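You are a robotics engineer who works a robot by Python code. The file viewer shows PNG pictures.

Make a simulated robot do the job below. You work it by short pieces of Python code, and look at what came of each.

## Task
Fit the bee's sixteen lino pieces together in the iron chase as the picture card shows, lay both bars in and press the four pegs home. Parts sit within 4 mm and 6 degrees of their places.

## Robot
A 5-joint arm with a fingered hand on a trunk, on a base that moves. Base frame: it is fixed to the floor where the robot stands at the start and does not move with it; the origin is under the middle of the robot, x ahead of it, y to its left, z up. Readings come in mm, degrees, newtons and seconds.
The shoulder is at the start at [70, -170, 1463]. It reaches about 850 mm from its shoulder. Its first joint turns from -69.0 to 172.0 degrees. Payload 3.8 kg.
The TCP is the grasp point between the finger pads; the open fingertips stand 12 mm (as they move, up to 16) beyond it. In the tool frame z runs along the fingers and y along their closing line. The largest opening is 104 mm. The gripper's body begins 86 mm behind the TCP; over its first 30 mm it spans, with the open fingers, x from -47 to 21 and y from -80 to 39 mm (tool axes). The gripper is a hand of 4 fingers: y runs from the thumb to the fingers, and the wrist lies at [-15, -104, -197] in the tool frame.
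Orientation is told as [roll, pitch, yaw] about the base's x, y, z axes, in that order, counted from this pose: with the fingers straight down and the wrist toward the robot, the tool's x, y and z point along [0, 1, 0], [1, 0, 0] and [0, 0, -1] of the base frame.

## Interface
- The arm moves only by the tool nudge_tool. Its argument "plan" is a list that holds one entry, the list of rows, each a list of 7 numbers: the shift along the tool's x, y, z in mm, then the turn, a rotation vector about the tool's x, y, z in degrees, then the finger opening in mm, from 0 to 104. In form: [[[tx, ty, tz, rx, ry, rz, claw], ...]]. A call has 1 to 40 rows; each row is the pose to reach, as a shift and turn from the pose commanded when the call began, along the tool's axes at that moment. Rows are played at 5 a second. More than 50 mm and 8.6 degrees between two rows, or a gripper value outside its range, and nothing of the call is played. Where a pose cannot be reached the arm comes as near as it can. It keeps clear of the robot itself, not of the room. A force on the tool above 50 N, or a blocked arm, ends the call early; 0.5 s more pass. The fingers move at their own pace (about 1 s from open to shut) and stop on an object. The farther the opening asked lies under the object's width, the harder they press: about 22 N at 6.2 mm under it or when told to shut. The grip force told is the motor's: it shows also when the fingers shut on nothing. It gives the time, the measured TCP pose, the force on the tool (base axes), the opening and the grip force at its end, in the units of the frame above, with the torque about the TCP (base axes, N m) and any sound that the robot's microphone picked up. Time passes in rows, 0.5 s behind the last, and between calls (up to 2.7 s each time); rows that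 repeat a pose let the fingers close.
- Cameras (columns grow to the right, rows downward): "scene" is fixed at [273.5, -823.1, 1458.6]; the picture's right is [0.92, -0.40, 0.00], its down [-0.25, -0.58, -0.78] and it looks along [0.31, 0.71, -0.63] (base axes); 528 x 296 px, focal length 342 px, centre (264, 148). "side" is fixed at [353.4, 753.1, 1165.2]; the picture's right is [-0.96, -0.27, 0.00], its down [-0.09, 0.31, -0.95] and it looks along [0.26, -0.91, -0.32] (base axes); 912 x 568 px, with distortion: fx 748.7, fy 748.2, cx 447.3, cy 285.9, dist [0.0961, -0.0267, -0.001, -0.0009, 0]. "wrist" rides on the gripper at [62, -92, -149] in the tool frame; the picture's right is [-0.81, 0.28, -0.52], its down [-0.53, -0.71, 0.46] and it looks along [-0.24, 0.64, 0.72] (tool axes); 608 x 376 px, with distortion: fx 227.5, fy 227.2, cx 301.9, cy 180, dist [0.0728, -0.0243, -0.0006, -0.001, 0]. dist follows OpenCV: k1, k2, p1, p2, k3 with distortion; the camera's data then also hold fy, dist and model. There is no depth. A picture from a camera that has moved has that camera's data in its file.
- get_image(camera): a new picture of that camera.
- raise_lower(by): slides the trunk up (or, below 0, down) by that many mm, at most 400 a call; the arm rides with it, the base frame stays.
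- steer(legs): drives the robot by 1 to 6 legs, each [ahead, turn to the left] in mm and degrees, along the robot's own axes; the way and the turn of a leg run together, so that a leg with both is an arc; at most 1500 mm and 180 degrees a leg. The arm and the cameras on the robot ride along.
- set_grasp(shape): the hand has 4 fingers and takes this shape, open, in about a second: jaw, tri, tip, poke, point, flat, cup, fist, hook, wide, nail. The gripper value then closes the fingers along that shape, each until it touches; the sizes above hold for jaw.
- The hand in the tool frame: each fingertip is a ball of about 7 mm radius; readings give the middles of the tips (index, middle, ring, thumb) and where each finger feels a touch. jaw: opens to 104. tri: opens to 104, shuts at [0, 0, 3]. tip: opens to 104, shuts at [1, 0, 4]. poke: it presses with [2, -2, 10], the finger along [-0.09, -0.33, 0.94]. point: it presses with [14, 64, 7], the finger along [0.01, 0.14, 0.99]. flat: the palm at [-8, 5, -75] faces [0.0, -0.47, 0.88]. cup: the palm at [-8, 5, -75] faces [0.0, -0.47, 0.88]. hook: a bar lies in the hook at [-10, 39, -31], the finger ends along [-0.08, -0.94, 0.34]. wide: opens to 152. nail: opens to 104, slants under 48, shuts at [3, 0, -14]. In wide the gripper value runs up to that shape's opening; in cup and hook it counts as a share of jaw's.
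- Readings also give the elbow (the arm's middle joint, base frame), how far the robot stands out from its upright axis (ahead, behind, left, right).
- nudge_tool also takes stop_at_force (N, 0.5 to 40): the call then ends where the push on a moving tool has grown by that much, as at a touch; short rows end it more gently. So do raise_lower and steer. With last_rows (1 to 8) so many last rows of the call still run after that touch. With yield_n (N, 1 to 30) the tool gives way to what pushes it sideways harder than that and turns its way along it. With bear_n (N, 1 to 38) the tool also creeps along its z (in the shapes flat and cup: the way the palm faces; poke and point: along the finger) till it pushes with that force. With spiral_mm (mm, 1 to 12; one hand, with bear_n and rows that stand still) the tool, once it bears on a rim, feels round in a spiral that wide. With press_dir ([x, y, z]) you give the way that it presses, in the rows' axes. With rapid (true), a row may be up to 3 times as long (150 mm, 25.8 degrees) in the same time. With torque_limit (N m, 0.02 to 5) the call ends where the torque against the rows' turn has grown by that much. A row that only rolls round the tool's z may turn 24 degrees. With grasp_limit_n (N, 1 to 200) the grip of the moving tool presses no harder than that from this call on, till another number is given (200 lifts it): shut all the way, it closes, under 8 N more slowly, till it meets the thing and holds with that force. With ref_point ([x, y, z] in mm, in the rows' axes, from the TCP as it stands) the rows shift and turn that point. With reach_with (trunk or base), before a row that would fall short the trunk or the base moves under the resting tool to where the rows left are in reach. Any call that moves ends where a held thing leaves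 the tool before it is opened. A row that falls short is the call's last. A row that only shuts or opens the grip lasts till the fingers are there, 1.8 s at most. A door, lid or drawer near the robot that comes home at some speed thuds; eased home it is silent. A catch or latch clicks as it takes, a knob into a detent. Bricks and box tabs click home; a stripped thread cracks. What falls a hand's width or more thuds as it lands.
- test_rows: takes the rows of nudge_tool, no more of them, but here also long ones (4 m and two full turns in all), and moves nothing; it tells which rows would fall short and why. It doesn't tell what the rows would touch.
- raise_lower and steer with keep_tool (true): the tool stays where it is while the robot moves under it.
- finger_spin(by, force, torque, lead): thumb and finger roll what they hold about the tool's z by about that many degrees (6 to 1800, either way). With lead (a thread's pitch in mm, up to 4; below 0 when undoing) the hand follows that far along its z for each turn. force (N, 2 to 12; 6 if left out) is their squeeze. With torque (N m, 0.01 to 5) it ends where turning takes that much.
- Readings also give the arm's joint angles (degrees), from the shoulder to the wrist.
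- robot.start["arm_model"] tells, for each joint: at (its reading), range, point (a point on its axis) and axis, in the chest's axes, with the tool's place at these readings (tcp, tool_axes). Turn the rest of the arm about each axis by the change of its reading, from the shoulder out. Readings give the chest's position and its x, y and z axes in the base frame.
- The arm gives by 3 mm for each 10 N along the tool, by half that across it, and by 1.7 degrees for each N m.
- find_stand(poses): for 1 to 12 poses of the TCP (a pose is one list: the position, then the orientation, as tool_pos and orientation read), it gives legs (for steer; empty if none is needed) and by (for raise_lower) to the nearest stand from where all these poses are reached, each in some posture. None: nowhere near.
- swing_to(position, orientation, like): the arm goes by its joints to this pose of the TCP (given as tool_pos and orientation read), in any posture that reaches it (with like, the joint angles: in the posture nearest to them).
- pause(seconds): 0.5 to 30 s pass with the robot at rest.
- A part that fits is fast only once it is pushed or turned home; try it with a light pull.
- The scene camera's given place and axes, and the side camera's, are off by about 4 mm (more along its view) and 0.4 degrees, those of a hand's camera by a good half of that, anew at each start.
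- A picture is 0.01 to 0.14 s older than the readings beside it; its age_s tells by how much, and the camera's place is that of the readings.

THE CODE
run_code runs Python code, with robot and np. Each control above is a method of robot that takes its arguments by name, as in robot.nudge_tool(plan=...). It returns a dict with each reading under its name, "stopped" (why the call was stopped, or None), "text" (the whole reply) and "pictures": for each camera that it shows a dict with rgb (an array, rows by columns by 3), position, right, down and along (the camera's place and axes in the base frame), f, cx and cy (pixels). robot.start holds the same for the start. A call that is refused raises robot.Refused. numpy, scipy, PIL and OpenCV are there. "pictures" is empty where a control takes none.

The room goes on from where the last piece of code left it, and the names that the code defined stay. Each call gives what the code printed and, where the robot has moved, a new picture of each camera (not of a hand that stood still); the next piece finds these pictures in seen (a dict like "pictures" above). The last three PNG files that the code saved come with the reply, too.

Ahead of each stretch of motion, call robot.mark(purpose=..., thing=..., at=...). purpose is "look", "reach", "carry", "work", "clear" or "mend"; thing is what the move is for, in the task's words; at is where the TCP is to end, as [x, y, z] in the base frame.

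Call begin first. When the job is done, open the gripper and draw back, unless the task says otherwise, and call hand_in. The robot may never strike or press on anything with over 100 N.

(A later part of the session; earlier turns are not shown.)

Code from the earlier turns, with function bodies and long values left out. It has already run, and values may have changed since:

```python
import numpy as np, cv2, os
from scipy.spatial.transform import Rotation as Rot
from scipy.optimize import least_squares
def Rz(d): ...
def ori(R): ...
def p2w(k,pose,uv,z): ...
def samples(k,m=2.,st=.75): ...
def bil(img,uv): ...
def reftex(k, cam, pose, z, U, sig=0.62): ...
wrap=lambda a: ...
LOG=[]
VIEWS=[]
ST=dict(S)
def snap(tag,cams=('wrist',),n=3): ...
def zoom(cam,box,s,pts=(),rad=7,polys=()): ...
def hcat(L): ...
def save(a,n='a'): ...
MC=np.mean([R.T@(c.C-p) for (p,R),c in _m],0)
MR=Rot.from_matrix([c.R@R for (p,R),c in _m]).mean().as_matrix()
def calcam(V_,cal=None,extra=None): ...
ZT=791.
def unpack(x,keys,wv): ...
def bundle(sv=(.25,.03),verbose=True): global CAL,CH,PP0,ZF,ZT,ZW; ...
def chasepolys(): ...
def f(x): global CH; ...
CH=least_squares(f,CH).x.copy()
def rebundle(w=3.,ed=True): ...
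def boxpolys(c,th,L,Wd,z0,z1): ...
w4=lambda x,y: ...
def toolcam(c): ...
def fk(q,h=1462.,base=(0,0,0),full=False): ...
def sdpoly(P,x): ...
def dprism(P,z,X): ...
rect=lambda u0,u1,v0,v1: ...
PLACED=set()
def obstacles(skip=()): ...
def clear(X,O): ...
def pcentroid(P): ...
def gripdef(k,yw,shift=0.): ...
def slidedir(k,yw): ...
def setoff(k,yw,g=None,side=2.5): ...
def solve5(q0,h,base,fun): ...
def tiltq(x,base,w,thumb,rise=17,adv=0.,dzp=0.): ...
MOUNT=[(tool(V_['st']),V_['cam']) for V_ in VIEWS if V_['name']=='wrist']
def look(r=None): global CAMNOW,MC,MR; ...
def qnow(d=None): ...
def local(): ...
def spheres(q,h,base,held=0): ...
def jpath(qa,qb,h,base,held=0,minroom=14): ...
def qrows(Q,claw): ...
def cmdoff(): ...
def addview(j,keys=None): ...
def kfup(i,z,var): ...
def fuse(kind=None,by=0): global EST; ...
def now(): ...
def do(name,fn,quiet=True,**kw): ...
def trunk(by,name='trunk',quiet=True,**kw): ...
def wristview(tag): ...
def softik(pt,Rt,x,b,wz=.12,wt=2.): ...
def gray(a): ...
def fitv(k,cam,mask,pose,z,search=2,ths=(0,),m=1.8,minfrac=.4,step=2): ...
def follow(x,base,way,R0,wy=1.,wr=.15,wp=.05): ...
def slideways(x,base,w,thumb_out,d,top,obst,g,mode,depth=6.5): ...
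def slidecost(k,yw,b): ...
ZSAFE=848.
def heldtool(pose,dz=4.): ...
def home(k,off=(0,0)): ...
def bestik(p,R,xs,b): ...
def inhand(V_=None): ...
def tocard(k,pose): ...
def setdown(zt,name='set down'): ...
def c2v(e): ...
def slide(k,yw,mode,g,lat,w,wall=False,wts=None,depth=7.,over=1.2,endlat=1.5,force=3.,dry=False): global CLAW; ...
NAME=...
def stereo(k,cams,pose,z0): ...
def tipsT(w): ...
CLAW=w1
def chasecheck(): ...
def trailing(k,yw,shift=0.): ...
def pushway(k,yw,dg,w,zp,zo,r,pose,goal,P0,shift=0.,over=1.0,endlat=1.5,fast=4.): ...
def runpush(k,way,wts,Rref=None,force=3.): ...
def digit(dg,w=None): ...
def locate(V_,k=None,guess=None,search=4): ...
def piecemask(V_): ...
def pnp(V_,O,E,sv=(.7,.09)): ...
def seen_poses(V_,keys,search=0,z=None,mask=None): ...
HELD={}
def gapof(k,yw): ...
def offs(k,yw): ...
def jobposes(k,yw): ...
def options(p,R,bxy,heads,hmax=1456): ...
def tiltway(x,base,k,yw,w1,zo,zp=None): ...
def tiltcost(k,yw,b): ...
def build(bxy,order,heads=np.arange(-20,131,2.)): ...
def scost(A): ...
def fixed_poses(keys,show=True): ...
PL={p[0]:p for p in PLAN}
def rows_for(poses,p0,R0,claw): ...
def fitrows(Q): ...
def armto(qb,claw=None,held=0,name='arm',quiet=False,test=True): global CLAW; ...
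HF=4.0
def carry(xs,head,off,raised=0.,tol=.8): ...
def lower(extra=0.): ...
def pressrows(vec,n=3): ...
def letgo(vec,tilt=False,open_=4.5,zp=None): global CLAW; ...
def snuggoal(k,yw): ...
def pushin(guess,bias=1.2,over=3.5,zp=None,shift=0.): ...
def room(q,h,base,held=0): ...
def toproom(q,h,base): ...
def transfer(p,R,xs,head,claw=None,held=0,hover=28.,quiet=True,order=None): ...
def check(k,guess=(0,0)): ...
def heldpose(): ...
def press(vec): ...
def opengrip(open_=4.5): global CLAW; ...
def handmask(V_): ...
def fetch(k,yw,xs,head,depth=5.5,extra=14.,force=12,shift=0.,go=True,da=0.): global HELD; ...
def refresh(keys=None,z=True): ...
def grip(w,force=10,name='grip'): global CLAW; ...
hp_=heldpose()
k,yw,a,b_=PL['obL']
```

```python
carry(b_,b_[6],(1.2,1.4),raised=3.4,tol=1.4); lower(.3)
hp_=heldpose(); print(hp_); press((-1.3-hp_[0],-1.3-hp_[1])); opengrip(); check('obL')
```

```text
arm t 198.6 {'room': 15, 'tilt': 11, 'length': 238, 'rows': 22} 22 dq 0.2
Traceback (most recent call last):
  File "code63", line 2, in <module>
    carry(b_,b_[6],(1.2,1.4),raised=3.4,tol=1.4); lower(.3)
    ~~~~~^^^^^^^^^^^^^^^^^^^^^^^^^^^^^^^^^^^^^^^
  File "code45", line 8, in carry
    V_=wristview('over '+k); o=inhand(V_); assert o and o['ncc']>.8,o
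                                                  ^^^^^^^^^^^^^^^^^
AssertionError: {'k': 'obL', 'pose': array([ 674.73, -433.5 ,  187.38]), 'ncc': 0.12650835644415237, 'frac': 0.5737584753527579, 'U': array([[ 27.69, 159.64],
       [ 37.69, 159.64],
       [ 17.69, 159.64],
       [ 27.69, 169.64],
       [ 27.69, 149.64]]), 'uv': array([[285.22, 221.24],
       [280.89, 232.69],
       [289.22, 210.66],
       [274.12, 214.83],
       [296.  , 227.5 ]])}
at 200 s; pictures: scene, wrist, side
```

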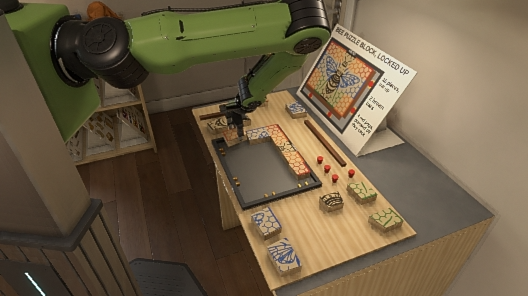

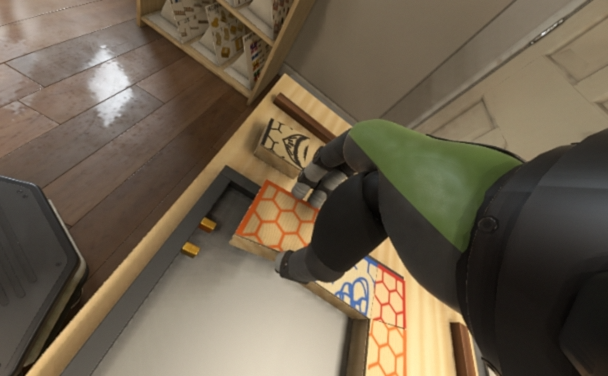

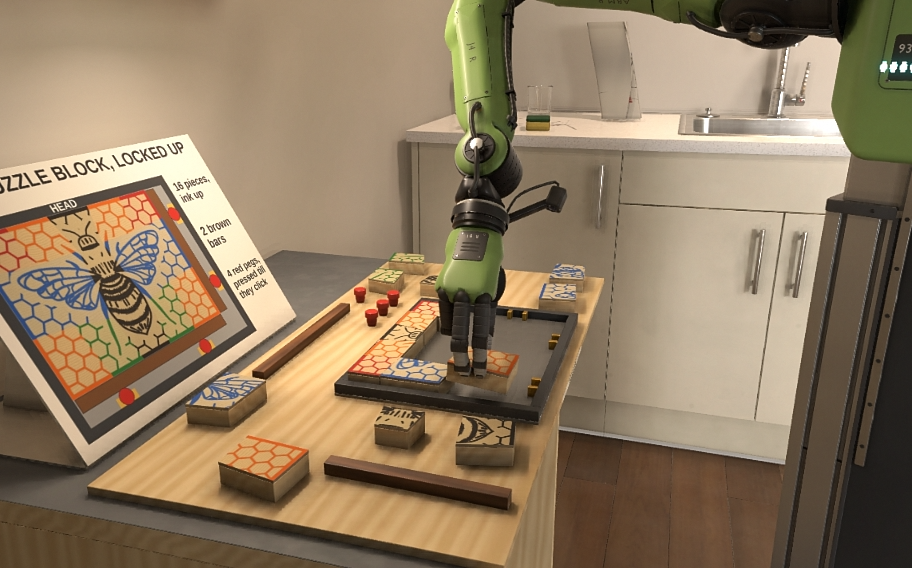

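```python
for d in LOG[-7:]: print(d['name'],d['t'],d['est'][0].round(1),d['wrist_force'],d['gripper_width'],d['finger_force'],d.get('touch'))
V_=wristview('shifted'); sv=snap('shifted',('side','scene')); Vs=VIEWS[-2]
k='obL'; p,R=now(); g0=home(k,(1,1)); zt=ZT+HF+28
ow=fitv(k,calcam(V_),handmask(V_),g0,zt,16,(-4,0,4),minfrac=.2); print(tocard(k,ow['pose']),ow['ncc'])
def fit6(k,cam,mask,pose,z,free=(0,1,2,3,4,5)):
    U=samples(k,1.8); X0=p2w(k,pose,U,z); uv=cam.proj(X0); ok=~mask[uv[:,1].round().astype(int).clip(0,mask.shape[0]-1),uv[:,0].round().astype(int).clip(0,mask.shape[1]-1)]; U=U[ok]; X0=X0[ok]; C=np.r_[pose[:2],z]
    img=gray(cam.img.astype(np.float32))[...,None]; d=(U-U.mean(0))/20; B=np.linalg.qr(np.c_[np.ones(len(U)),d,d**2,d[:,0]*d[:,1]])[0]
    def n2(a): a=a.ravel(); a=a-B@(B.T@a); return a/np.sqrt(a@a+1e-9)
    ref=n2(gray(reftex(k,cam,pose,z,U)))
    def f(e):
        e=e-100; return np.r_[n2(bil(img,cam.proj((X0-C)@Rot.from_rotvec(e[3:],degrees=True).as_matrix().T+C+e[:3])))-ref,e[2]*.02]
    r=least_squares(f,np.full(6,100.),diff_step=1e-3); return r.x-100,1-r.cost
print(fit6(k,calcam(V_),handmask(V_),ow['pose'],zt))
H=[a for a in VIEWS if a['tag']=='held obL'][-1]
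save(hcat([zoom(H['cam'],(215,160,350,300),4),zoom(V_['cam'],(215,160,350,300),4),zoom(Vs['cam'],(425,325,545,415),6)]))
```

```text
down 187.0 [ 676.1 -437.1  820.6] [-1.0, -0.3, 0.1] 65.4 0.0 None
onto 189.3 [ 676.8 -437.   790.9] [0.1, -0.5, -0.8] 65.4 0.0 None
grip 190.6 [ 676.5 -437.2  790.6] [-0.9, -0.7, -0.9] 45.8 12.0 [[8.6, 26.4, 4.5], [-7.7, 25.4, 3.5], None, [0.9, -25.9, 2.7]]
up 191.7 [ 676.9 -436.6  848.7] [-0.1, 0.1, -0.2] 44.9 12.2 [[9.7, 25.8, 4.3], [-8.7, 25.4, 4.1], None, [-0.9, -26.5, 3.0]]
turn 193.8 [729.  -77.7 848.3] [-0.3, -0.9, -1.5] 44.7 11.8 [[8.6, 25.2, 4.1], [-7.5, 26.1, 3.9], None, [-0.2, -25.3, 2.8]]
arm 198.6 [532.3   5.  933.6] [1.3, 0.6, -0.4] 44.4 12.2 [[9.2, 25.3, 4.0], [-8.0, 24.9, 4.2], None, [-0.6, -25.8, 3.0]]
down 200.4 [532.2   5.4 823.3] [0.7, -0.6, -0.7] 44.3 11.7 [[9.2, 25.6, 4.6], [-8.1, 24.5, 3.6], None, [-0.1, -25.4, 2.4]]
[ 3.92 10.69  0.53] 0.876452843314876
(array([ 1.26,  3.  , -4.15, -0.14, -5.18, -0.76]), np.float64(0.9395401893289989))
at 200 s; pictures: a.png
```

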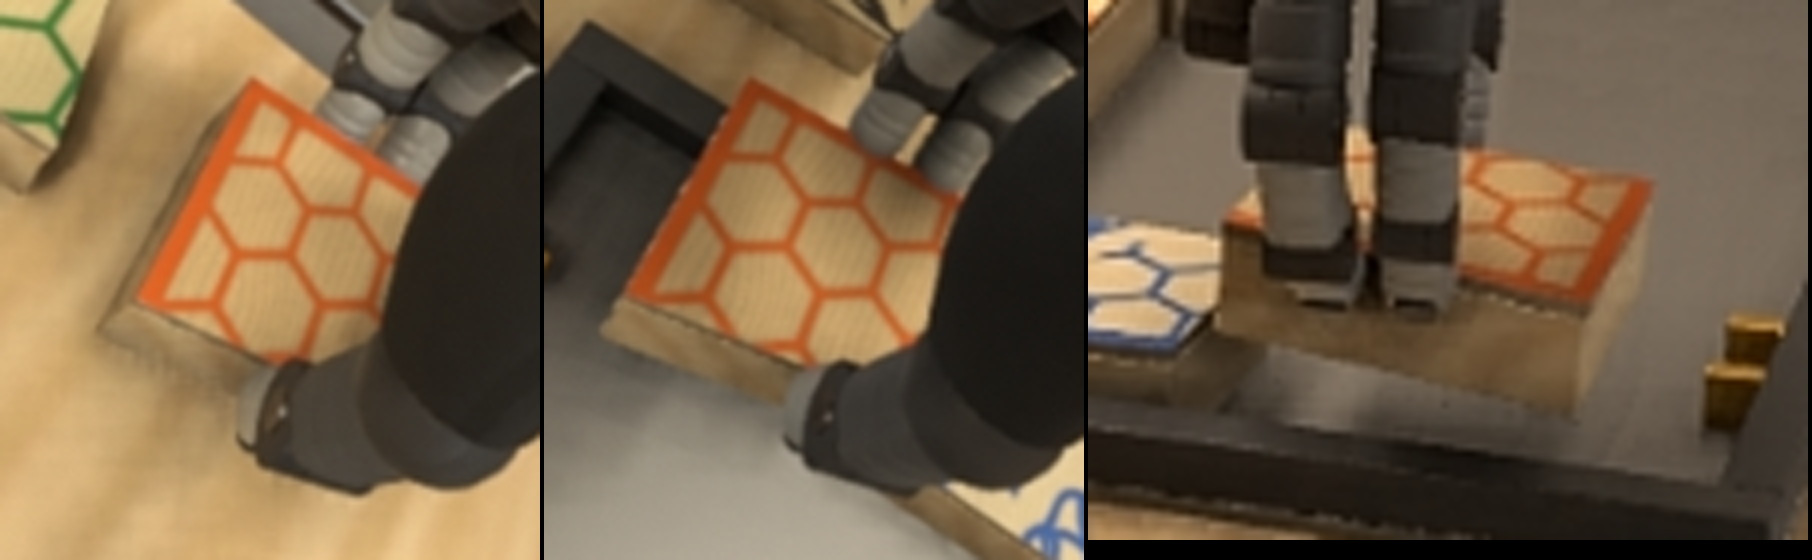

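```python
def fit6m(k,cams,pose,z,e0=np.zeros(6)):
    C=np.r_[pose[:2],z]; parts=[]; mv=lambda X,e:(X-C)@Rot.from_rotvec(e[3:],degrees=True).as_matrix().T+C+e[:3]
    for cam,mask in cams:
        U=samples(k,1.8); X0=p2w(k,pose,U,z); uv=cam.proj(mv(X0,e0)); ok=~mask[uv[:,1].round().astype(int).clip(0,mask.shape[0]-1),uv[:,0].round().astype(int).clip(0,mask.shape[1]-1)]
        if ok.mean()<.2: continue
        U=U[ok]; d=(U-U.mean(0))/20; B=np.linalg.qr(np.c_[np.ones(len(U)),d,d**2,d[:,0]*d[:,1]])[0]
        parts.append((cam,X0[ok],gray(cam.img.astype(np.float32))[...,None],B,gray(reftex(k,cam,pose,z,U)).ravel()))
    def n2(a,B): a=a.ravel(); a=a-B@(B.T@a); return a/np.sqrt(a@a+1e-9)
    f=lambda e:[n2(bil(img,cam.proj(mv(X0,e-100))),B)-n2(ref,B) for cam,X0,img,B,ref in parts]
    r=least_squares(lambda e:np.concatenate(f(e)),e0+100,diff_step=1e-3); return r.x-100,[round(1-a@a/2,2) for a in f(r.x)]
camw,e,_=locate(V_); ms=np.zeros((568,912),bool); ms[:,445:490]=True
for dz in(-1,-3,-5):
    e0=np.array([-.3*dz,-.72*dz,dz,0,-5.,0]); e6,n_=fit6m(k,[(camw,handmask(V_)),(calcam(Vs),ms)],ow['pose'],zt,e0); print(e6,n_,tocard(k,ow['pose']+np.r_[e6[:2],e6[5]]),'height',28+e6[2])
print(e,now()[0])
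```

```text
[ 1.78  3.6  -4.32 -0.6  -5.85 -1.02] [np.float64(0.94), np.float64(0.95)] [ 0.29  8.98 -0.49] height 23.67715141497584
[ 1.78  3.6  -4.32 -0.59 -5.84 -1.02] [np.float64(0.94), np.float64(0.95)] [ 0.29  8.98 -0.49] height 23.675013119190908
[ 1.78  3.62 -4.35 -0.56 -5.79 -1.  ] [np.float64(0.94), np.float64(0.95)] [ 0.27  8.97 -0.47] height 23.651069163888167
[ 0.25  0.32  0.08 -0.   -0.04  0.04] [532.2    5.36 823.26]
at 200 s; pictures: none, as the robot has not moved
```

```python
trunk(-20.5,'set down',False,stop_at_force=2.5); print(ST.get('touch'))
def pressrows(vec,n=None):
    x,b=local(); p0,R0=fk(x[:5],x[5],b); C=(p0+tipsT(40)@R0.T); C=(C[:2].mean(0)+C[2])/2; n=n or max(3,int(np.hypot(*vec)/2.5))
    Q,err,rv=follow(x,b,[('C',C+c2v(vec)*s,40,None) for s in np.arange(1,n+1)/n],R0,4,1.5,1.5); print('   snug turns',rv[-1].round(1),'dz',round(fk(Q[-1],x[5],b)[0][2]-p0[2],1)); assert err<1.2,(err,rv)
    return Q,x,b
Q,x,b=pressrows((-.8,-10.3))
```

```text
set down t 202.3 p [531.7   5.  801.9] o [ 0.3 -0.  90. ] F [-0.1, -0.4, 0.1] w 44.8 12.6 res [-0.3  0.1 -0. ]  
[[8.7, 25.3, 3.9], [-8.6, 25.4, 3.7], None, [0.3, -26.6, 2.7]]
   snug turns [-0.2 -0.5  0. ] dz -0.5
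at 202 s; pictures: scene, wrist, side
```

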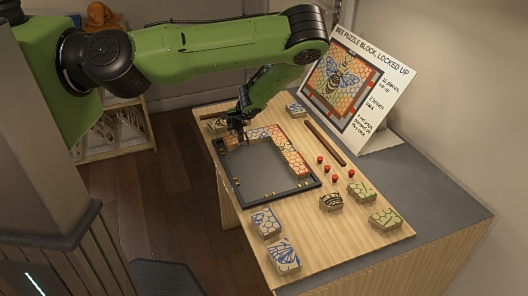

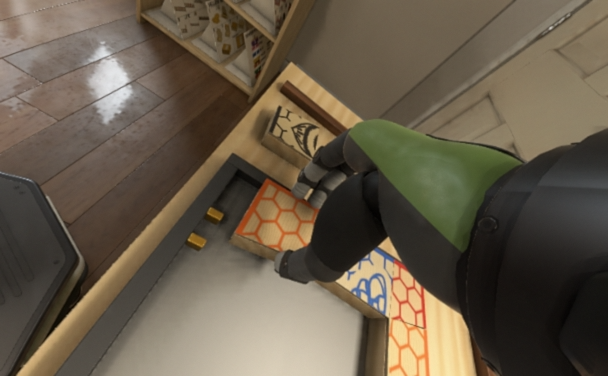

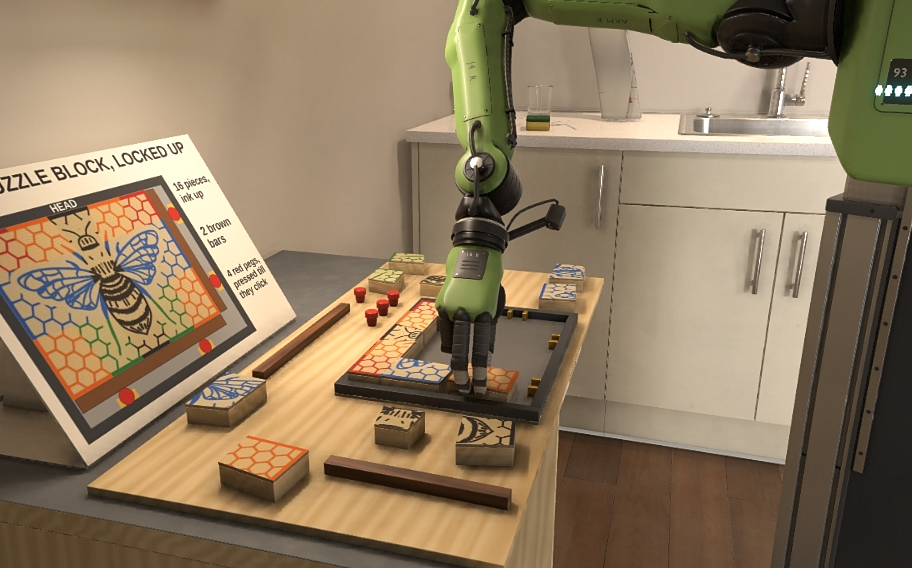

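```python
do('snug',robot.nudge_tool,False,plan=[qrows(Q,CLAW)])
trunk(-2.0,'set down',False,stop_at_force=2.5)
opengrip(); cam=check('obL')
```

```text
snug t 203.3 p [541.7   5.7 801.3] o [-0.1  0.1 90.1] F [-2.6, -0.6, -1.3] w 44.8 11.9 res [-0.4  0.5  0.4]  
set down t 204.1 p [542.2   5.1 800.1] o [-0.2  0.1 90.2] F [-3.5, 0.8, 0.7] w 44.8 11.9 res [-0.1  0.   1.7]  
obL now at [ 0.2 -0.9 -0.3] 0.91
at 205 s; pictures: scene, wrist, side
```

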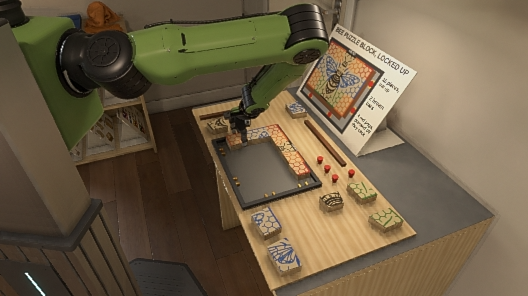

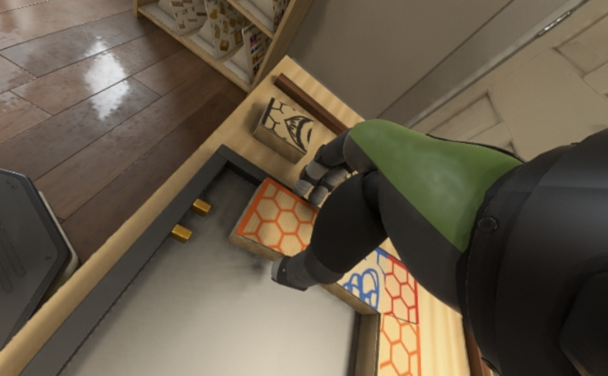

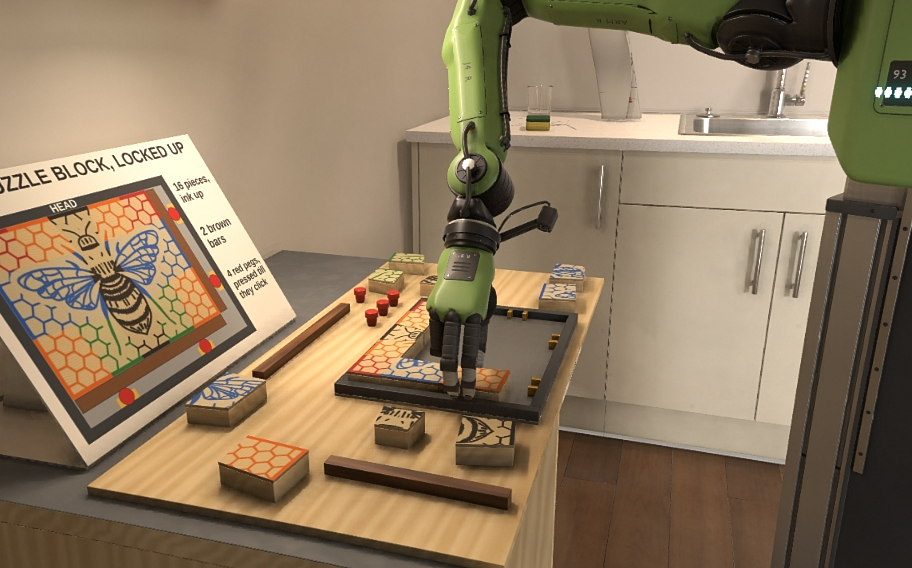

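```python
idx=[i for i,d in enumerate(LOG) if 'cam' in d]; L=[]
for d in [LOG[i] for i in idx if 190<LOG[i]['t']<203]:
    c=[m[1] for m in MOUNT if np.allclose(m[1].C,d['cam'][0])][-1]; a=zoom(c,(225,165,335,295),2.5); cv2.putText(a,'%s %.0f'%(d['name'],d['t']),(4,18),0,.6,(255,255,255),2); L.append(a)
L2=[]
for d in [LOG[i] for i in idx if 83<LOG[i]['t']<102]:
    c=[m[1] for m in MOUNT if np.allclose(m[1].C,d['cam'][0])][-1]; a=zoom(c,(225,165,335,295),2.5); cv2.putText(a,'%s %.0f'%(d['name'],d['t']),(4,18),0,.6,(255,255,255),2); L2.append(a)
save(np.vstack([hcat(L[:6]),hcat(L2[:6])]))
```

```text
at 205 s; pictures: a.png
```

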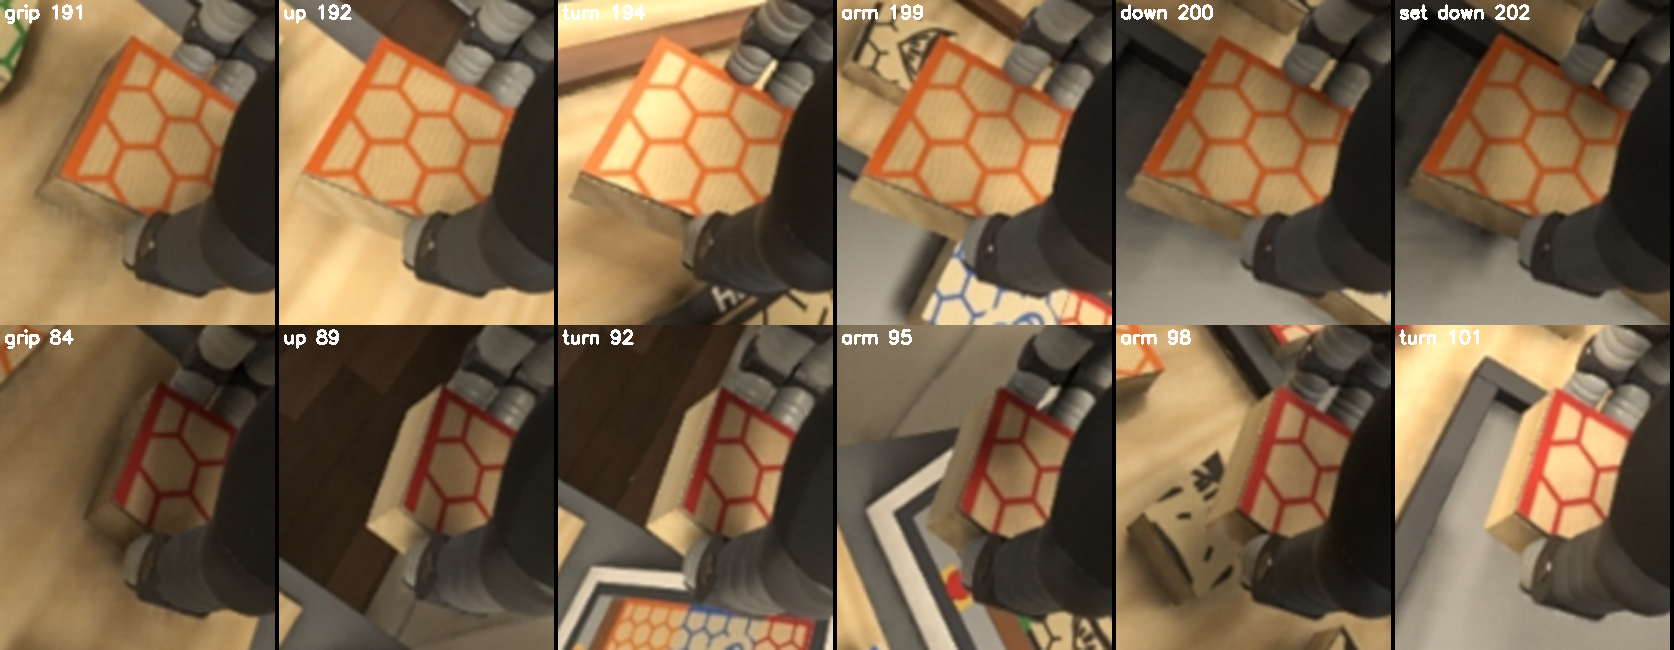

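```python
def inhand6(V_=None):
    """held piece in the frame of the grasp: pose, sink, tilt"""
    V_=V_ or wristview('held'); k=HELD['k']; p0,R0=HELD['tool']; W_=dict(V_); c=V_['cam'].copy(); c.C=p0+R0@MC; c.R=MR@R0.T; W_['cam']=c; cam=calcam(W_); m=handmask(V_); z=ZT+HELD.get('dz',0)
    o=fitv(k,cam,m,HELD['pose'],z,2,minfrac=.15)
    if not o or o['ncc']<.85:
        o2=fitv(k,cam,m,HELD['pose'],z,12,(-5,0,5),minfrac=.15)
        if o2 and(not o or o2['ncc']>o['ncc']): o=o2
    e,n=fit6(k,cam,m,o['pose'],z); big=np.abs(o['pose']-HELD['pose']).max()>2 or n>o['ncc']+.04
    if big: o=dict(o,pose=o['pose']+np.r_[e[:2],e[5]],ncc=n,dz=HELD.get('dz',0)+e[2],tilt=(R0.T@np.r_[e[3:5],0])[:2]); print('   SHIFT in the hand',(o['pose']-HELD['pose']).round(1),'sink',round(o['dz'],1),'tilt',o['tilt'].round(1),round(n,2))
    return o
def inhand(V_=None):
    o=inhand6(V_)
    if 'dz' in o and o['ncc']>.8: HELD['dz']=o['dz']; HELD['pose']=o['pose']; HELD['tilt']=o['tilt']
    return o
def heldtool(pose,dz=4.):
    p0,R0=HELD['tool']; a=HELD['pose']; M=Rz(pose[2]-a[2]); d=p0-[a[0],a[1],0]
    return M@d+[pose[0],pose[1],dz-HELD.get('dz',0)],M@R0
def heldpose():
    k=HELD['k']; V_=wristview('held at '+k); o=inhand6(V_); cam,e,_=locate(V_); p,R=now(); p0,R0=HELD['tool']
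    if not(o and o['ncc']>.75): return None
    dR=Rot.from_rotvec(e[3:],degrees=True).as_matrix(); ec=e[:3]+(dR-np.eye(3))@(-R@MC); X=p+ec+R@R0.T@(np.r_[o['pose'][:2],ZT+o.get('dz',HELD.get('dz',0))]-p0)
    return np.r_[tocard(k,np.r_[X[:2],o['pose'][2]+ori(R)[2]-ori(R0)[2]]),X[2]-ZT-HF]
def carry(xs,head,off,raised=0.,tol=1.3,go=True):
    k=HELD['k']; goal=home(k,off); pl,Rl=heldtool(goal,HF+raised)
    robot.mark(purpose='carry',thing='the %s piece'%NAME[k],at=pl.round().tolist())
    if go:
        x,b=local(); xb=bestik(pl,Rl,xs,np.r_[b[:2],head]); hT=min(max(x[5]+ZSAFE-now()[0][2],xb[5]+ZSAFE-pl[2],x[5]),1486.); assert toproom(x[:5],hT,b)>10
        if hT-x[5]>3: trunk(hT-x[5],'up')
        o=inhand(); assert o['ncc']>.75,o; assert HELD.get('dz',0)>-4.5 and np.abs(HELD.get('tilt',0)).max()<7,HELD
        pl,Rl=heldtool(goal,HF+raised); transfer(pl,Rl,xb,head,held=1,hover=28-raised)
    for it in range(2):
        V_=wristview('over '+k); o=inhand(V_); assert o and o['ncc']>.75,o
        d=o['pose']-HELD['pose']; HELD['pose']=HELD['pose']+d*(1 if np.abs(d).max()>1 else .6); pl,Rl=heldtool(goal,HF+raised)
        cam,e,_=locate(V_); p,R=now(); dR=Rot.from_rotvec(e[3:],degrees=True).as_matrix(); ec=e[:3]+(dR-np.eye(3))@(-R@MC); HELD['ec']=ec
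        er=p+ec-pl; ey=wrap(ori(R)[2]-ori(Rl)[2]); HELD['er']=-(Rz(CH[2]).T@er)[[1,0]]; print('over place: slip',d.round(1),'view says',ec.round(1),'error (u,v)',HELD['er'].round(1),round(ey,1))
        if it or (np.abs(er[:2]).max()<tol and abs(ey)<1.2): break
        x,b=local(); armto(softik(np.r_[p[:2]-.8*er[:2],p[2]-1],Rl,x,b,.4),name='trim',test=False,quiet=True,held=1)
    HELD['z']=pl[2]
_transfer=transfer
def transfer(p,R,xs,head,claw=None,held=0,hover=28.,quiet=True,order=None):
    x,b=local(); bh=np.r_[b[:2],head]; xb=bestik(p,R,xs,bh); z=now()[0][2]
    hT=min(max(x[5]+ZSAFE-z,xb[5]+ZSAFE-p[2],x[5]),1486.); hT=hT if hT-x[5]>7 else x[5]
    def sweep(q):
        A=np.linspace(b[2],head,9); return min(min(room(q,hT,np.r_[b[:2],a],held) for a in A)-5,min(toproom(q,hT,np.r_[b[:2],a]) for a in A)-70)
    turn=abs(head-b[2])>.9; order=order or ('base' if not turn or sweep(x[:5])>0 else 'arm')
    assert not turn or sweep(x[:5] if order=='base' else xb[:5])>0,('sweep',sweep(x[:5]),sweep(xb[:5]))
    assert toproom(x[:5],hT,b)>10,toproom(x[:5],hT,b)
    if hT>x[5]: trunk(hT-x[5],'up',quiet)
    if held: assert ST['finger_force']>3 and ST['gripper_width']>5,(ST['finger_force'],ST['gripper_width'])
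    if order=='arm': armto(xb[:5],claw,held)
    if turn: do('turn',robot.steer,quiet,legs=[[0,float(head-b[2])]]); assert not ST['stopped']
    x,b=local(); xb=bestik(p,R,xb,b)
    if np.linalg.norm(now()[0][:2]-p[:2])>1.8 or np.abs(xb[:5]-x[:5]).max()>4: armto(xb[:5],claw,held)
    if hover is not None and now()[0][2]-p[2]-hover>4: trunk(p[2]+hover-now()[0][2],'down',quiet)
k,yw,a,b_=PL['grL']; fetch(k,yw,a,a[6],depth=7.,force=10); refresh()
```

```text
arm t 210.1 {'room': 19, 'tilt': 9, 'length': 420, 'rows': 14} 14 dq 0.2
hover: seen [ 1.2 -2.2 -0. ] 0.96 error [0.4 1.4] 0.0
grip t 214.9 p [ 770.7 -335.8  789.1] o [-0.1 -0.2 77.3] F [1.0, 0.1, -0.1] w 52.9 9.8 res [-0.4 -0.2 -0.3]  
held: moved [ 0.4 -1.9 -1.3] 0.95 touch [[7.5, 28.9, 4.1], [-9.5, 27.6, 3.3], None, [0.8, -30.9, 2.7]] depth 7.3
redL [-0.8, -0.9, -0.2]; otL [-0.8, -0.3, -1.0]; head [-0.8, -0.8, 0.0]; otR [1.0, -1.1, -0.0]; redR [0.7, 2.8, 0.0]; boL [-0.6, -1.2, -0.4]; obL [0.0, -1.1, -0.2];
at 215 s; pictures: scene, wrist, side
```

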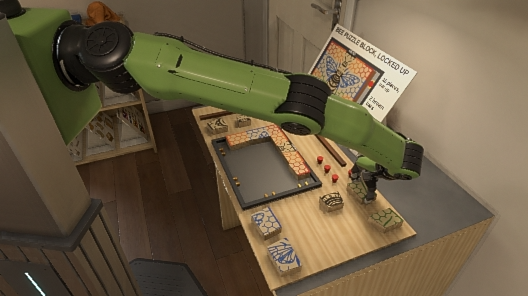

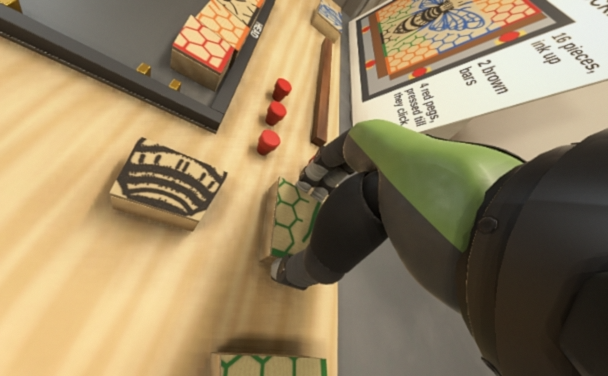

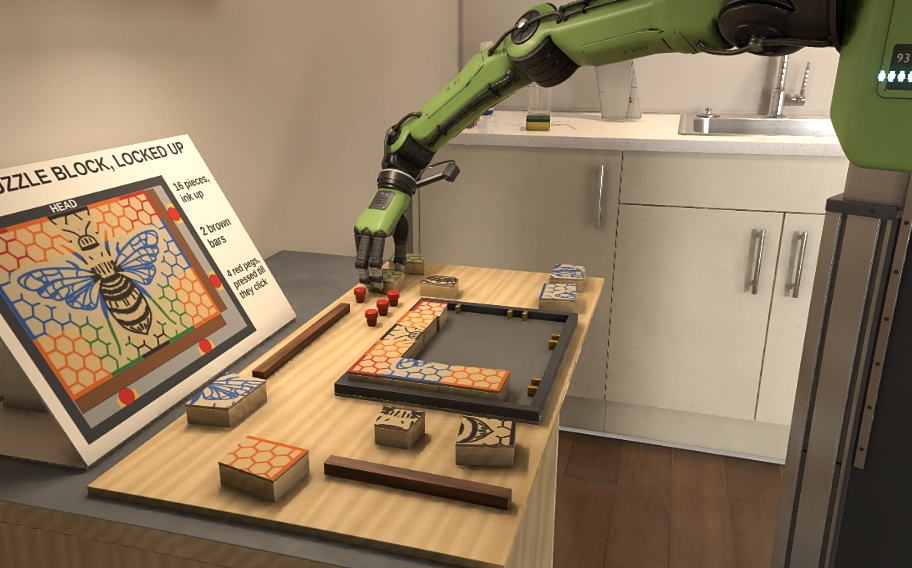

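```python
carry(b_,b_[6],(2.4,.3),raised=.8); lower(); hp_=heldpose(); print(hp_)
press((-1.2-hp_[0],.3-hp_[1])); opengrip(); cam=check('grL')
```

```text
arm t 221.5 {'room': 13, 'tilt': 7, 'length': 325, 'rows': 19} 19 dq 0.5
over place: slip [ 0.  -0.4  0.1] view says [-0.1  0.6  0.3] error (u,v) [-0.6 -0.1] 0.5
set down t 226.6 p [531.8 -46.1 793.1] o [ -0.   -0.2 -11.5] F [-0.8, 0.4, -1.4] w 52.9 10.0 res [ 0.   1.4 -0.7]  
[ 1.76 -0.19  0.51  1.22]
   snug turns [ 0.1 -0.   0. ] dz 0.0
snug t 227.3 p [530.8 -43.8 792.7] o [ -0.   -0.  -11.6] F [-0.1, -0.8, -0.1] w 52.9 9.8 res [-0.2  0.2 -0.5]  
   piece (u,v,turn,height) [-0.63  0.92  0.34  0.52]
grL now at [-0.7  0.7  0.2] 0.96
at 229 s; pictures: scene, wrist, side
```

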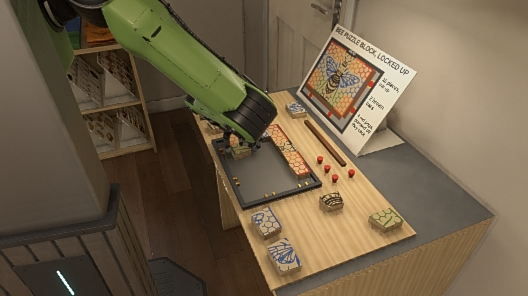

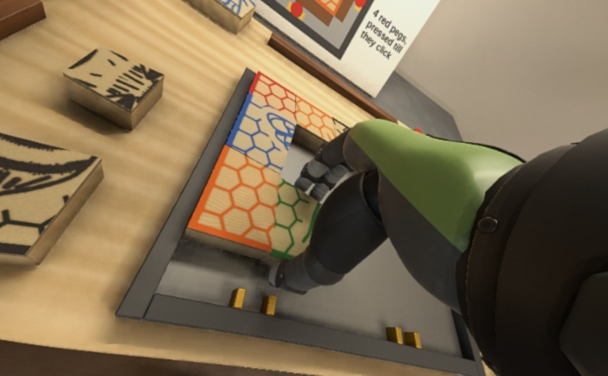

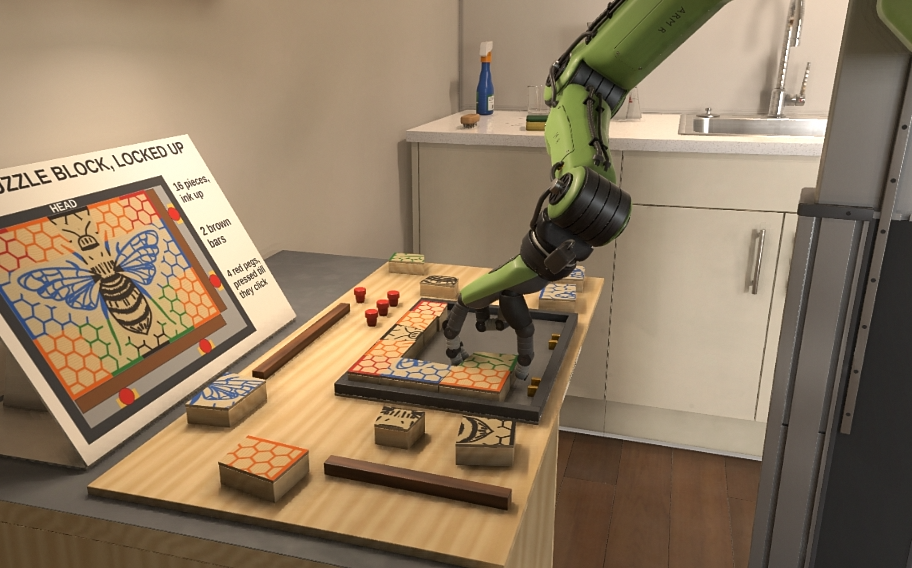

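```python
k,yw,a,b_=PL['wingL']; fetch(k,yw,a,a[6],depth=7.,force=10); refresh()
off=setoff(k,yw,25.5,2.0); print(off); carry(b_,b_[6],off,raised=.8)
```

```text
arm t 235.7 {'room': 30, 'tilt': 3, 'length': 85, 'rows': 13} 13 dq 0.4
hover: seen [-0.1 -3.2 -0.2] 0.99 error [2.5 0.6] 0.2
grip t 240.4 p [ 489.4 -432.1  788.5] o [-0.3 -0.1 -0.2] F [0.5, -0.1, 0.5] w 46.2 10.3 res [ 0.5 -0.2  0.5]  
held: moved [ 0.3 -2.7 -0.7] 0.99 touch [[9.1, 25.3, 3.8], [-9.5, 23.8, 4.1], None, [1.2, -27.7, 3.1]] depth 8.0
redL [-0.9, -0.9, -0.1]; otL [-0.7, -0.3, -1.0]; head [-0.8, -0.8, 0.0]; otR [1.0, -1.1, -0.0]; redR [0.7, 2.8, 0.0]; boL [-0.5, -1.2, -0.4]; obL [-1.0, -0.8, 0.2]; grL [-1.1, 0.9, 0.3]; 
[25.45  2.61]
arm t 249.9 {'room': 16, 'tilt': 8, 'length': 136, 'rows': 21} 21 dq 0.7
over place: slip [ 0.  -0.5  0.4] view says [-0.1  0.9 -0.2] error (u,v) [-0.7 -0.2] 0.2
at 251 s; pictures: scene, wrist, side
```

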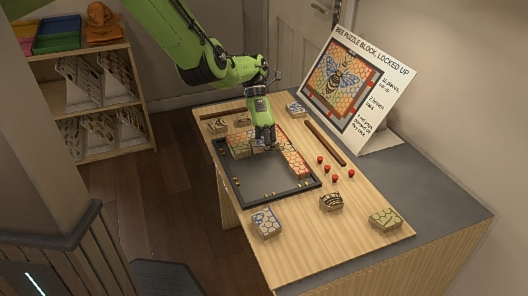

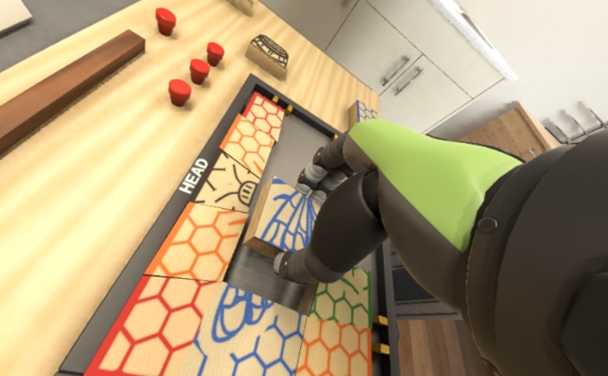

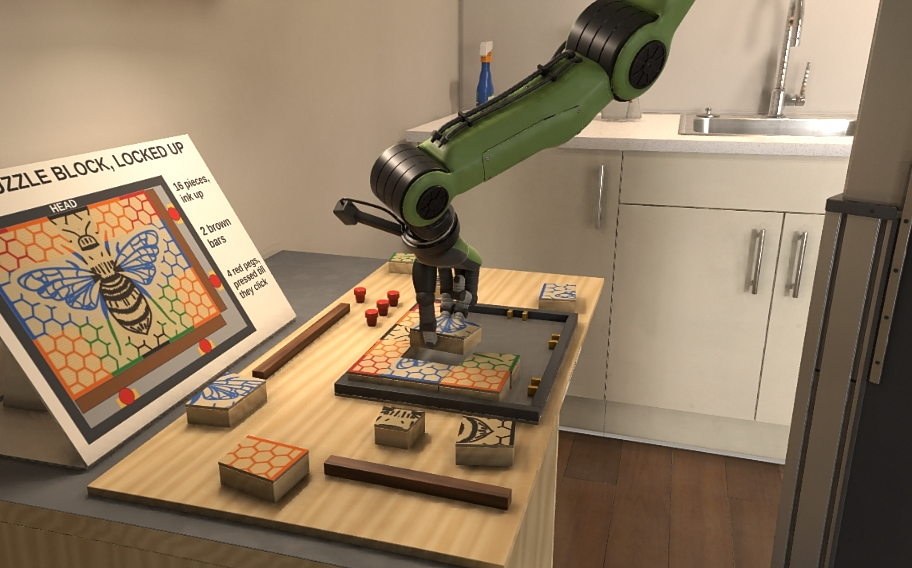

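```python
def touches(n=4):
    T=[d['touch'] for d in LOG[-n:] if d.get('touch') and all(d['touch'][i] is not None for i in(0,1,3))]
    return np.mean([(t[0][1]+t[1][1])/2 for t in T]),-np.mean([t[3][1] for t in T])
def letgo(vec,tilt=False,open_=3.5,zp=None):
    global CLAW
    k,yw=HELD['k'],HELD['yw']; yf,yt=touches(); w1=2*max(yf,yt)+open_; print('touch',round(yf,1),round(yt,1),'open to',round(w1,1))
    Q,x,b=pressrows(vec); Q=np.vstack([Q,Q[-1:],Q[-1:]]); cl=[CLAW]*(len(Q)-1)+[w1]
    if tilt:
        way,dg,R0=tiltway(np.r_[Q[-1],x[5]],b,k,yw,w1,ZT+HF+12.5,zp); Q2,err,rv=follow(np.r_[Q[-1],x[5]],b,way,R0,.4 if dg=='T' else 1,.15,.05); assert err<.8,err
        A=np.vstack([Q[-1],Q2]); n=max(4,int(np.ceil(4*np.linalg.norm(np.diff(np.vstack([[0,0,0],rv]),axis=0),axis=1).max()/7.))); s=np.arange(1,n+1)/n*4
        Q2=np.array([np.interp(s,np.arange(5),A[:,j]) for j in range(5)]).T; Q=np.vstack([Q,Q2]); cl+=[w1]*len(Q2); HELD['R0']=R0; print('tilt',rv[-1].round())
    rows=qrows(Q,cl); t=robot.test_rows(plan=[rows])['text']; assert t.startswith('every row'),t
    do('release',robot.nudge_tool,False,plan=[rows]); CLAW=w1; PLACED.add(k); assert not ST['stopped']
lower(); hp_=heldpose(); print(hp_); assert not ST['stopped'] or hp_[3]<2
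letgo((0,-.2-hp_[1]),True,zp=ZT+HF-7.5); print(ST.get('touch'))
```

```text
set down t 252.9 p [597.8 -74.  792.2] o [ -0.2  -0.1 -98.1] F [0.3, -0.1, -1.4] w 44.7 10.0 res [ 0.2 -0.7 -0.8]  
[24.53  2.49  0.31  0.83]
touch 23.9 26.9 open to 57.4
   snug turns [ 0. -0.  0.] dz 0.0
tilt [16. 16. -0.]
release t 255.9 p [598.9 -72.5 803.4] o [ 16.   15.8 -95.6] F [1.1, -0.1, -0.5] w 57.1 0.0 res [-0.2 -0.2 -0.1]  
None
at 256 s; pictures: scene, wrist, side
```

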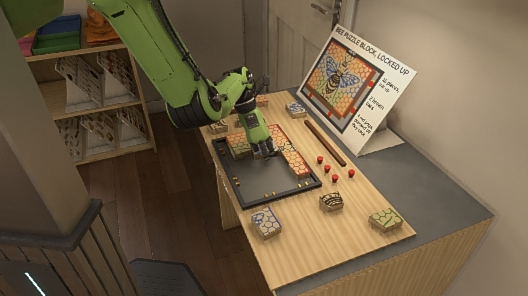

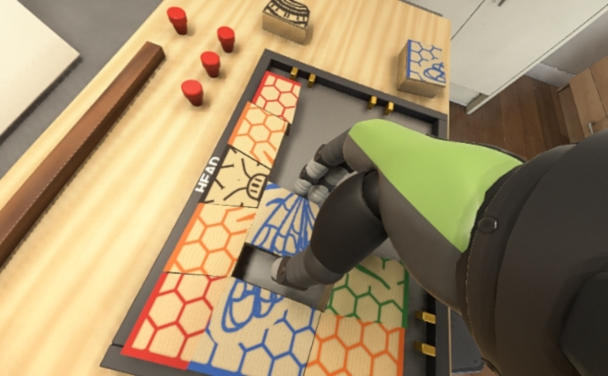

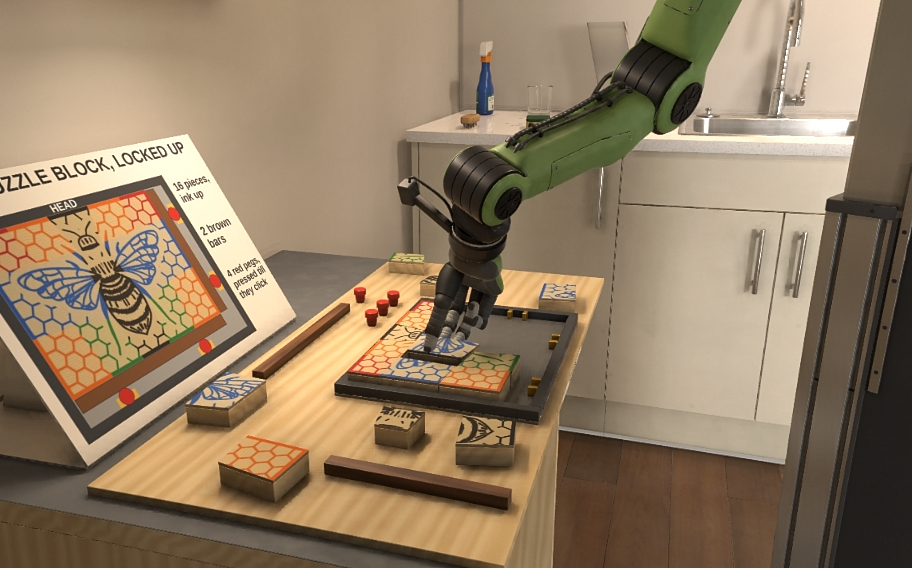

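```python
cam=pushin((24.5,0),bias=0,over=4.2,zp=ZT+HF-7.5,shift=1.)
```

```text
lies at [24.2 -0.1 -0.5] to go 25.4 stop at -1.2
push t 260.2 p [598.9 -47.5 801.4] o [ 13.3  15.4 -96.5] F [-0.4, 0.1, 0.0] w 57.1 0.1 res [ 0.3 -0.4 -0.3]  
   rows 15 turns [16. 16.  0.]
wingL now at [-0.9 -1.   0.2] 0.99
at 260 s; pictures: scene, wrist, side
```

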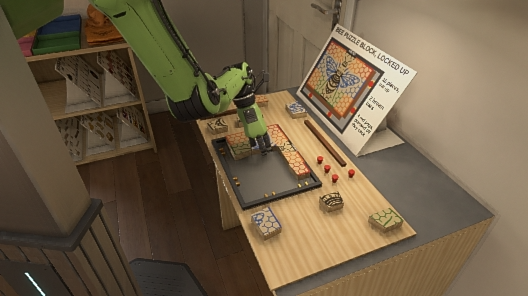

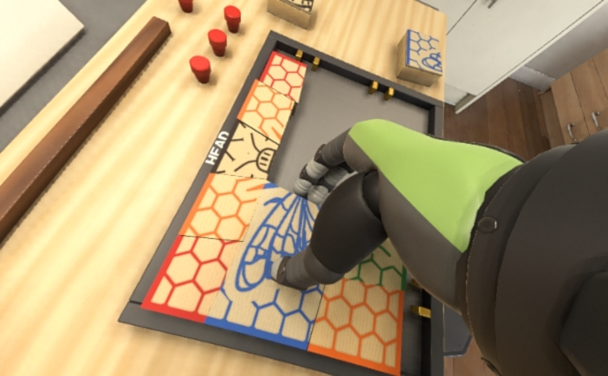

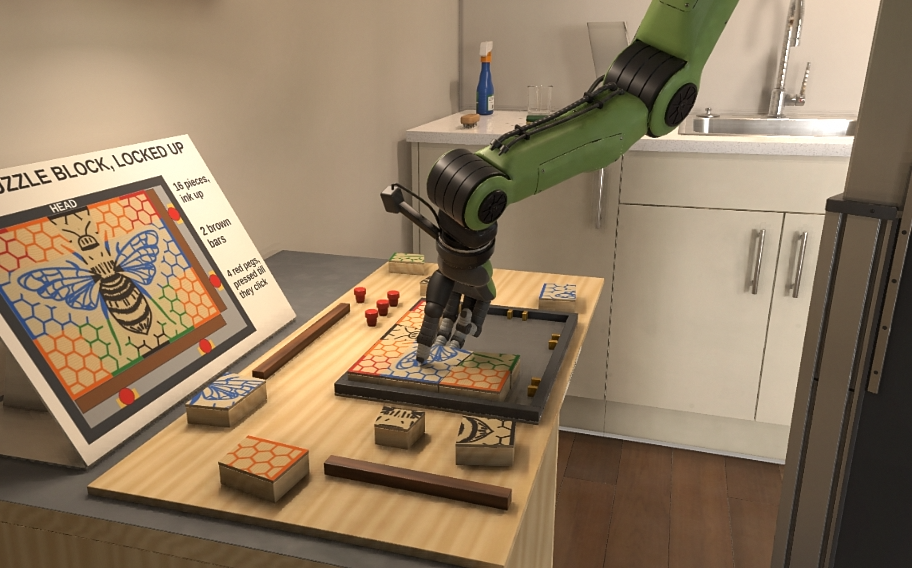

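```python
k,yw,a,b_=PL['thorax']; fetch(k,yw,a,a[6],depth=7.,force=9); refresh()
off=setoff(k,yw,25.5,1.8); print(off); carry(b_,b_[6],off,raised=.8)
```

```text
arm t 266.5 {'room': 26, 'tilt': 20, 'length': 153, 'rows': 14} 14 dq 0.2
hover: seen [-0.6  0.6 -0. ] 0.97 error [-0.9  0. ] 0.2
grip t 271.3 p [591.  108.6 789.3] o [-0.1  0.   6.5] F [-0.9, 0.7, 0.3] w 37.2 8.9 res [-0.7 -0.7 -1.1]  
held: moved [-1.1 -0.3  2.5] 0.96 touch [[9.2, 20.3, 4.6], [-8.2, 20.7, 3.4], None, [-0.7, -22.2, 2.6]] depth 7.2
redL [-1.0, -0.9, -0.0]; otL [-0.9, -1.1, 0.1]; head [-0.8, -0.8, 0.0]?; otR [1.0, -1.1, -0.0]; redR [0.7, 2.8, 0.0]; boL [-0.9, -1.2, -0.3]; wingL [-1.3, -1.1, 0.3]; obL [-1.2, -0.8, 0.1]; grL [-1.1, 0.9, 0.3]; 
[25.5  1.8]
arm t 278.3 {'room': 24, 'tilt': 2, 'length': 87, 'rows': 12} 12 dq 0.1
over place: slip [-0.2  0.5 -0.8] view says [-0.2  1.2  1. ] error (u,v) [-0.1 -0.5] -0.4
at 279 s; pictures: scene, wrist, side
```

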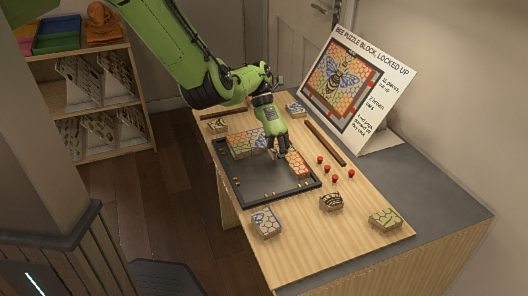

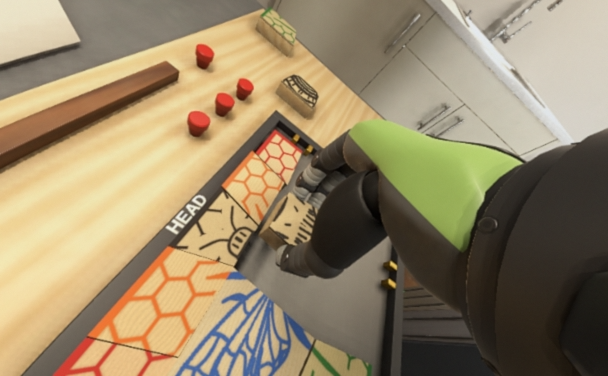

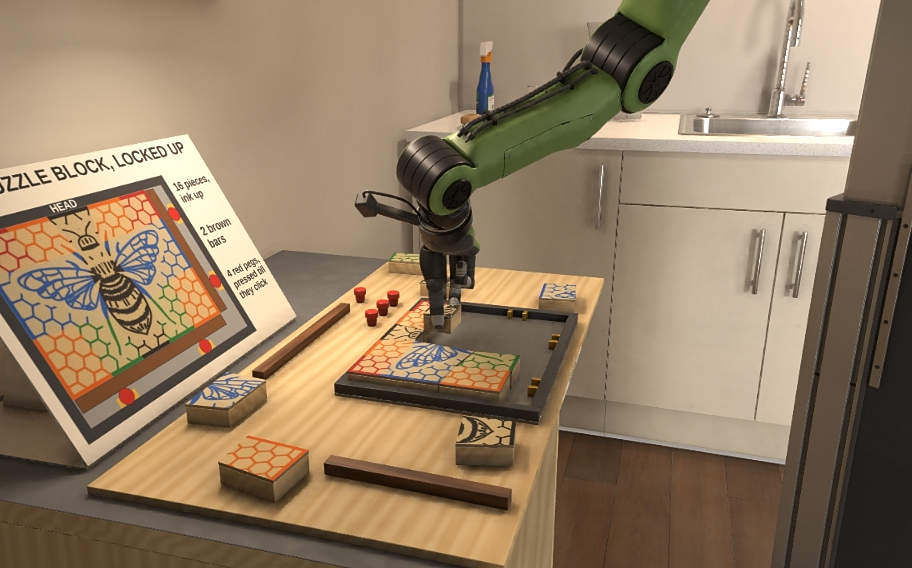

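```python
lower(); hp_=heldpose(); print(hp_); assert not ST['stopped'] or hp_[3]<2
letgo((0,-1.2-hp_[1]),True,zp=ZT+HF-7.5); print(ST.get('touch'))
cam=pushin((25,-.5),bias=.6,over=4.2,zp=ZT+HF-7.5,shift=1.5)
```

```text
set down t 281.5 p [ 610.7 -121.2  792.8] o [ -0.2   0.1 -85.5] F [-0.1, 0.8, 0.5] w 35.1 8.7 res [ 0.4 -0.7  0.5]  
[24.94  2.43  0.27  0.6 ]
touch 20.0 21.4 open to 46.2
   snug turns [-0.  0. -0.] dz -0.0
tilt [19. 23. -0.]
release t 284.9 p [ 611.4 -121.8  802.6] o [ 23.2  18.5 -81.5] F [0.2, -0.1, 0.4] w 45.2 0.0 res [-0.  -1.   1.4]  
None
lies at [24.4 -1.1 -0.4] to go 26.5 stop at -2.1
push t 289.9 p [610.4 -96.8 802.3] o [ 21.   18.6 -82.2] F [-0.5, -0.4, -0.1] w 44.3 0.0 res [-0.2 -0.5  0.8]  {'a touch in row 16; it went on from row 17': ''}
   rows 16 turns [19. 22.  0.]
thorax now at [-2.2  2.8 -0.3] 0.89
at 290 s; pictures: scene, wrist, side
```

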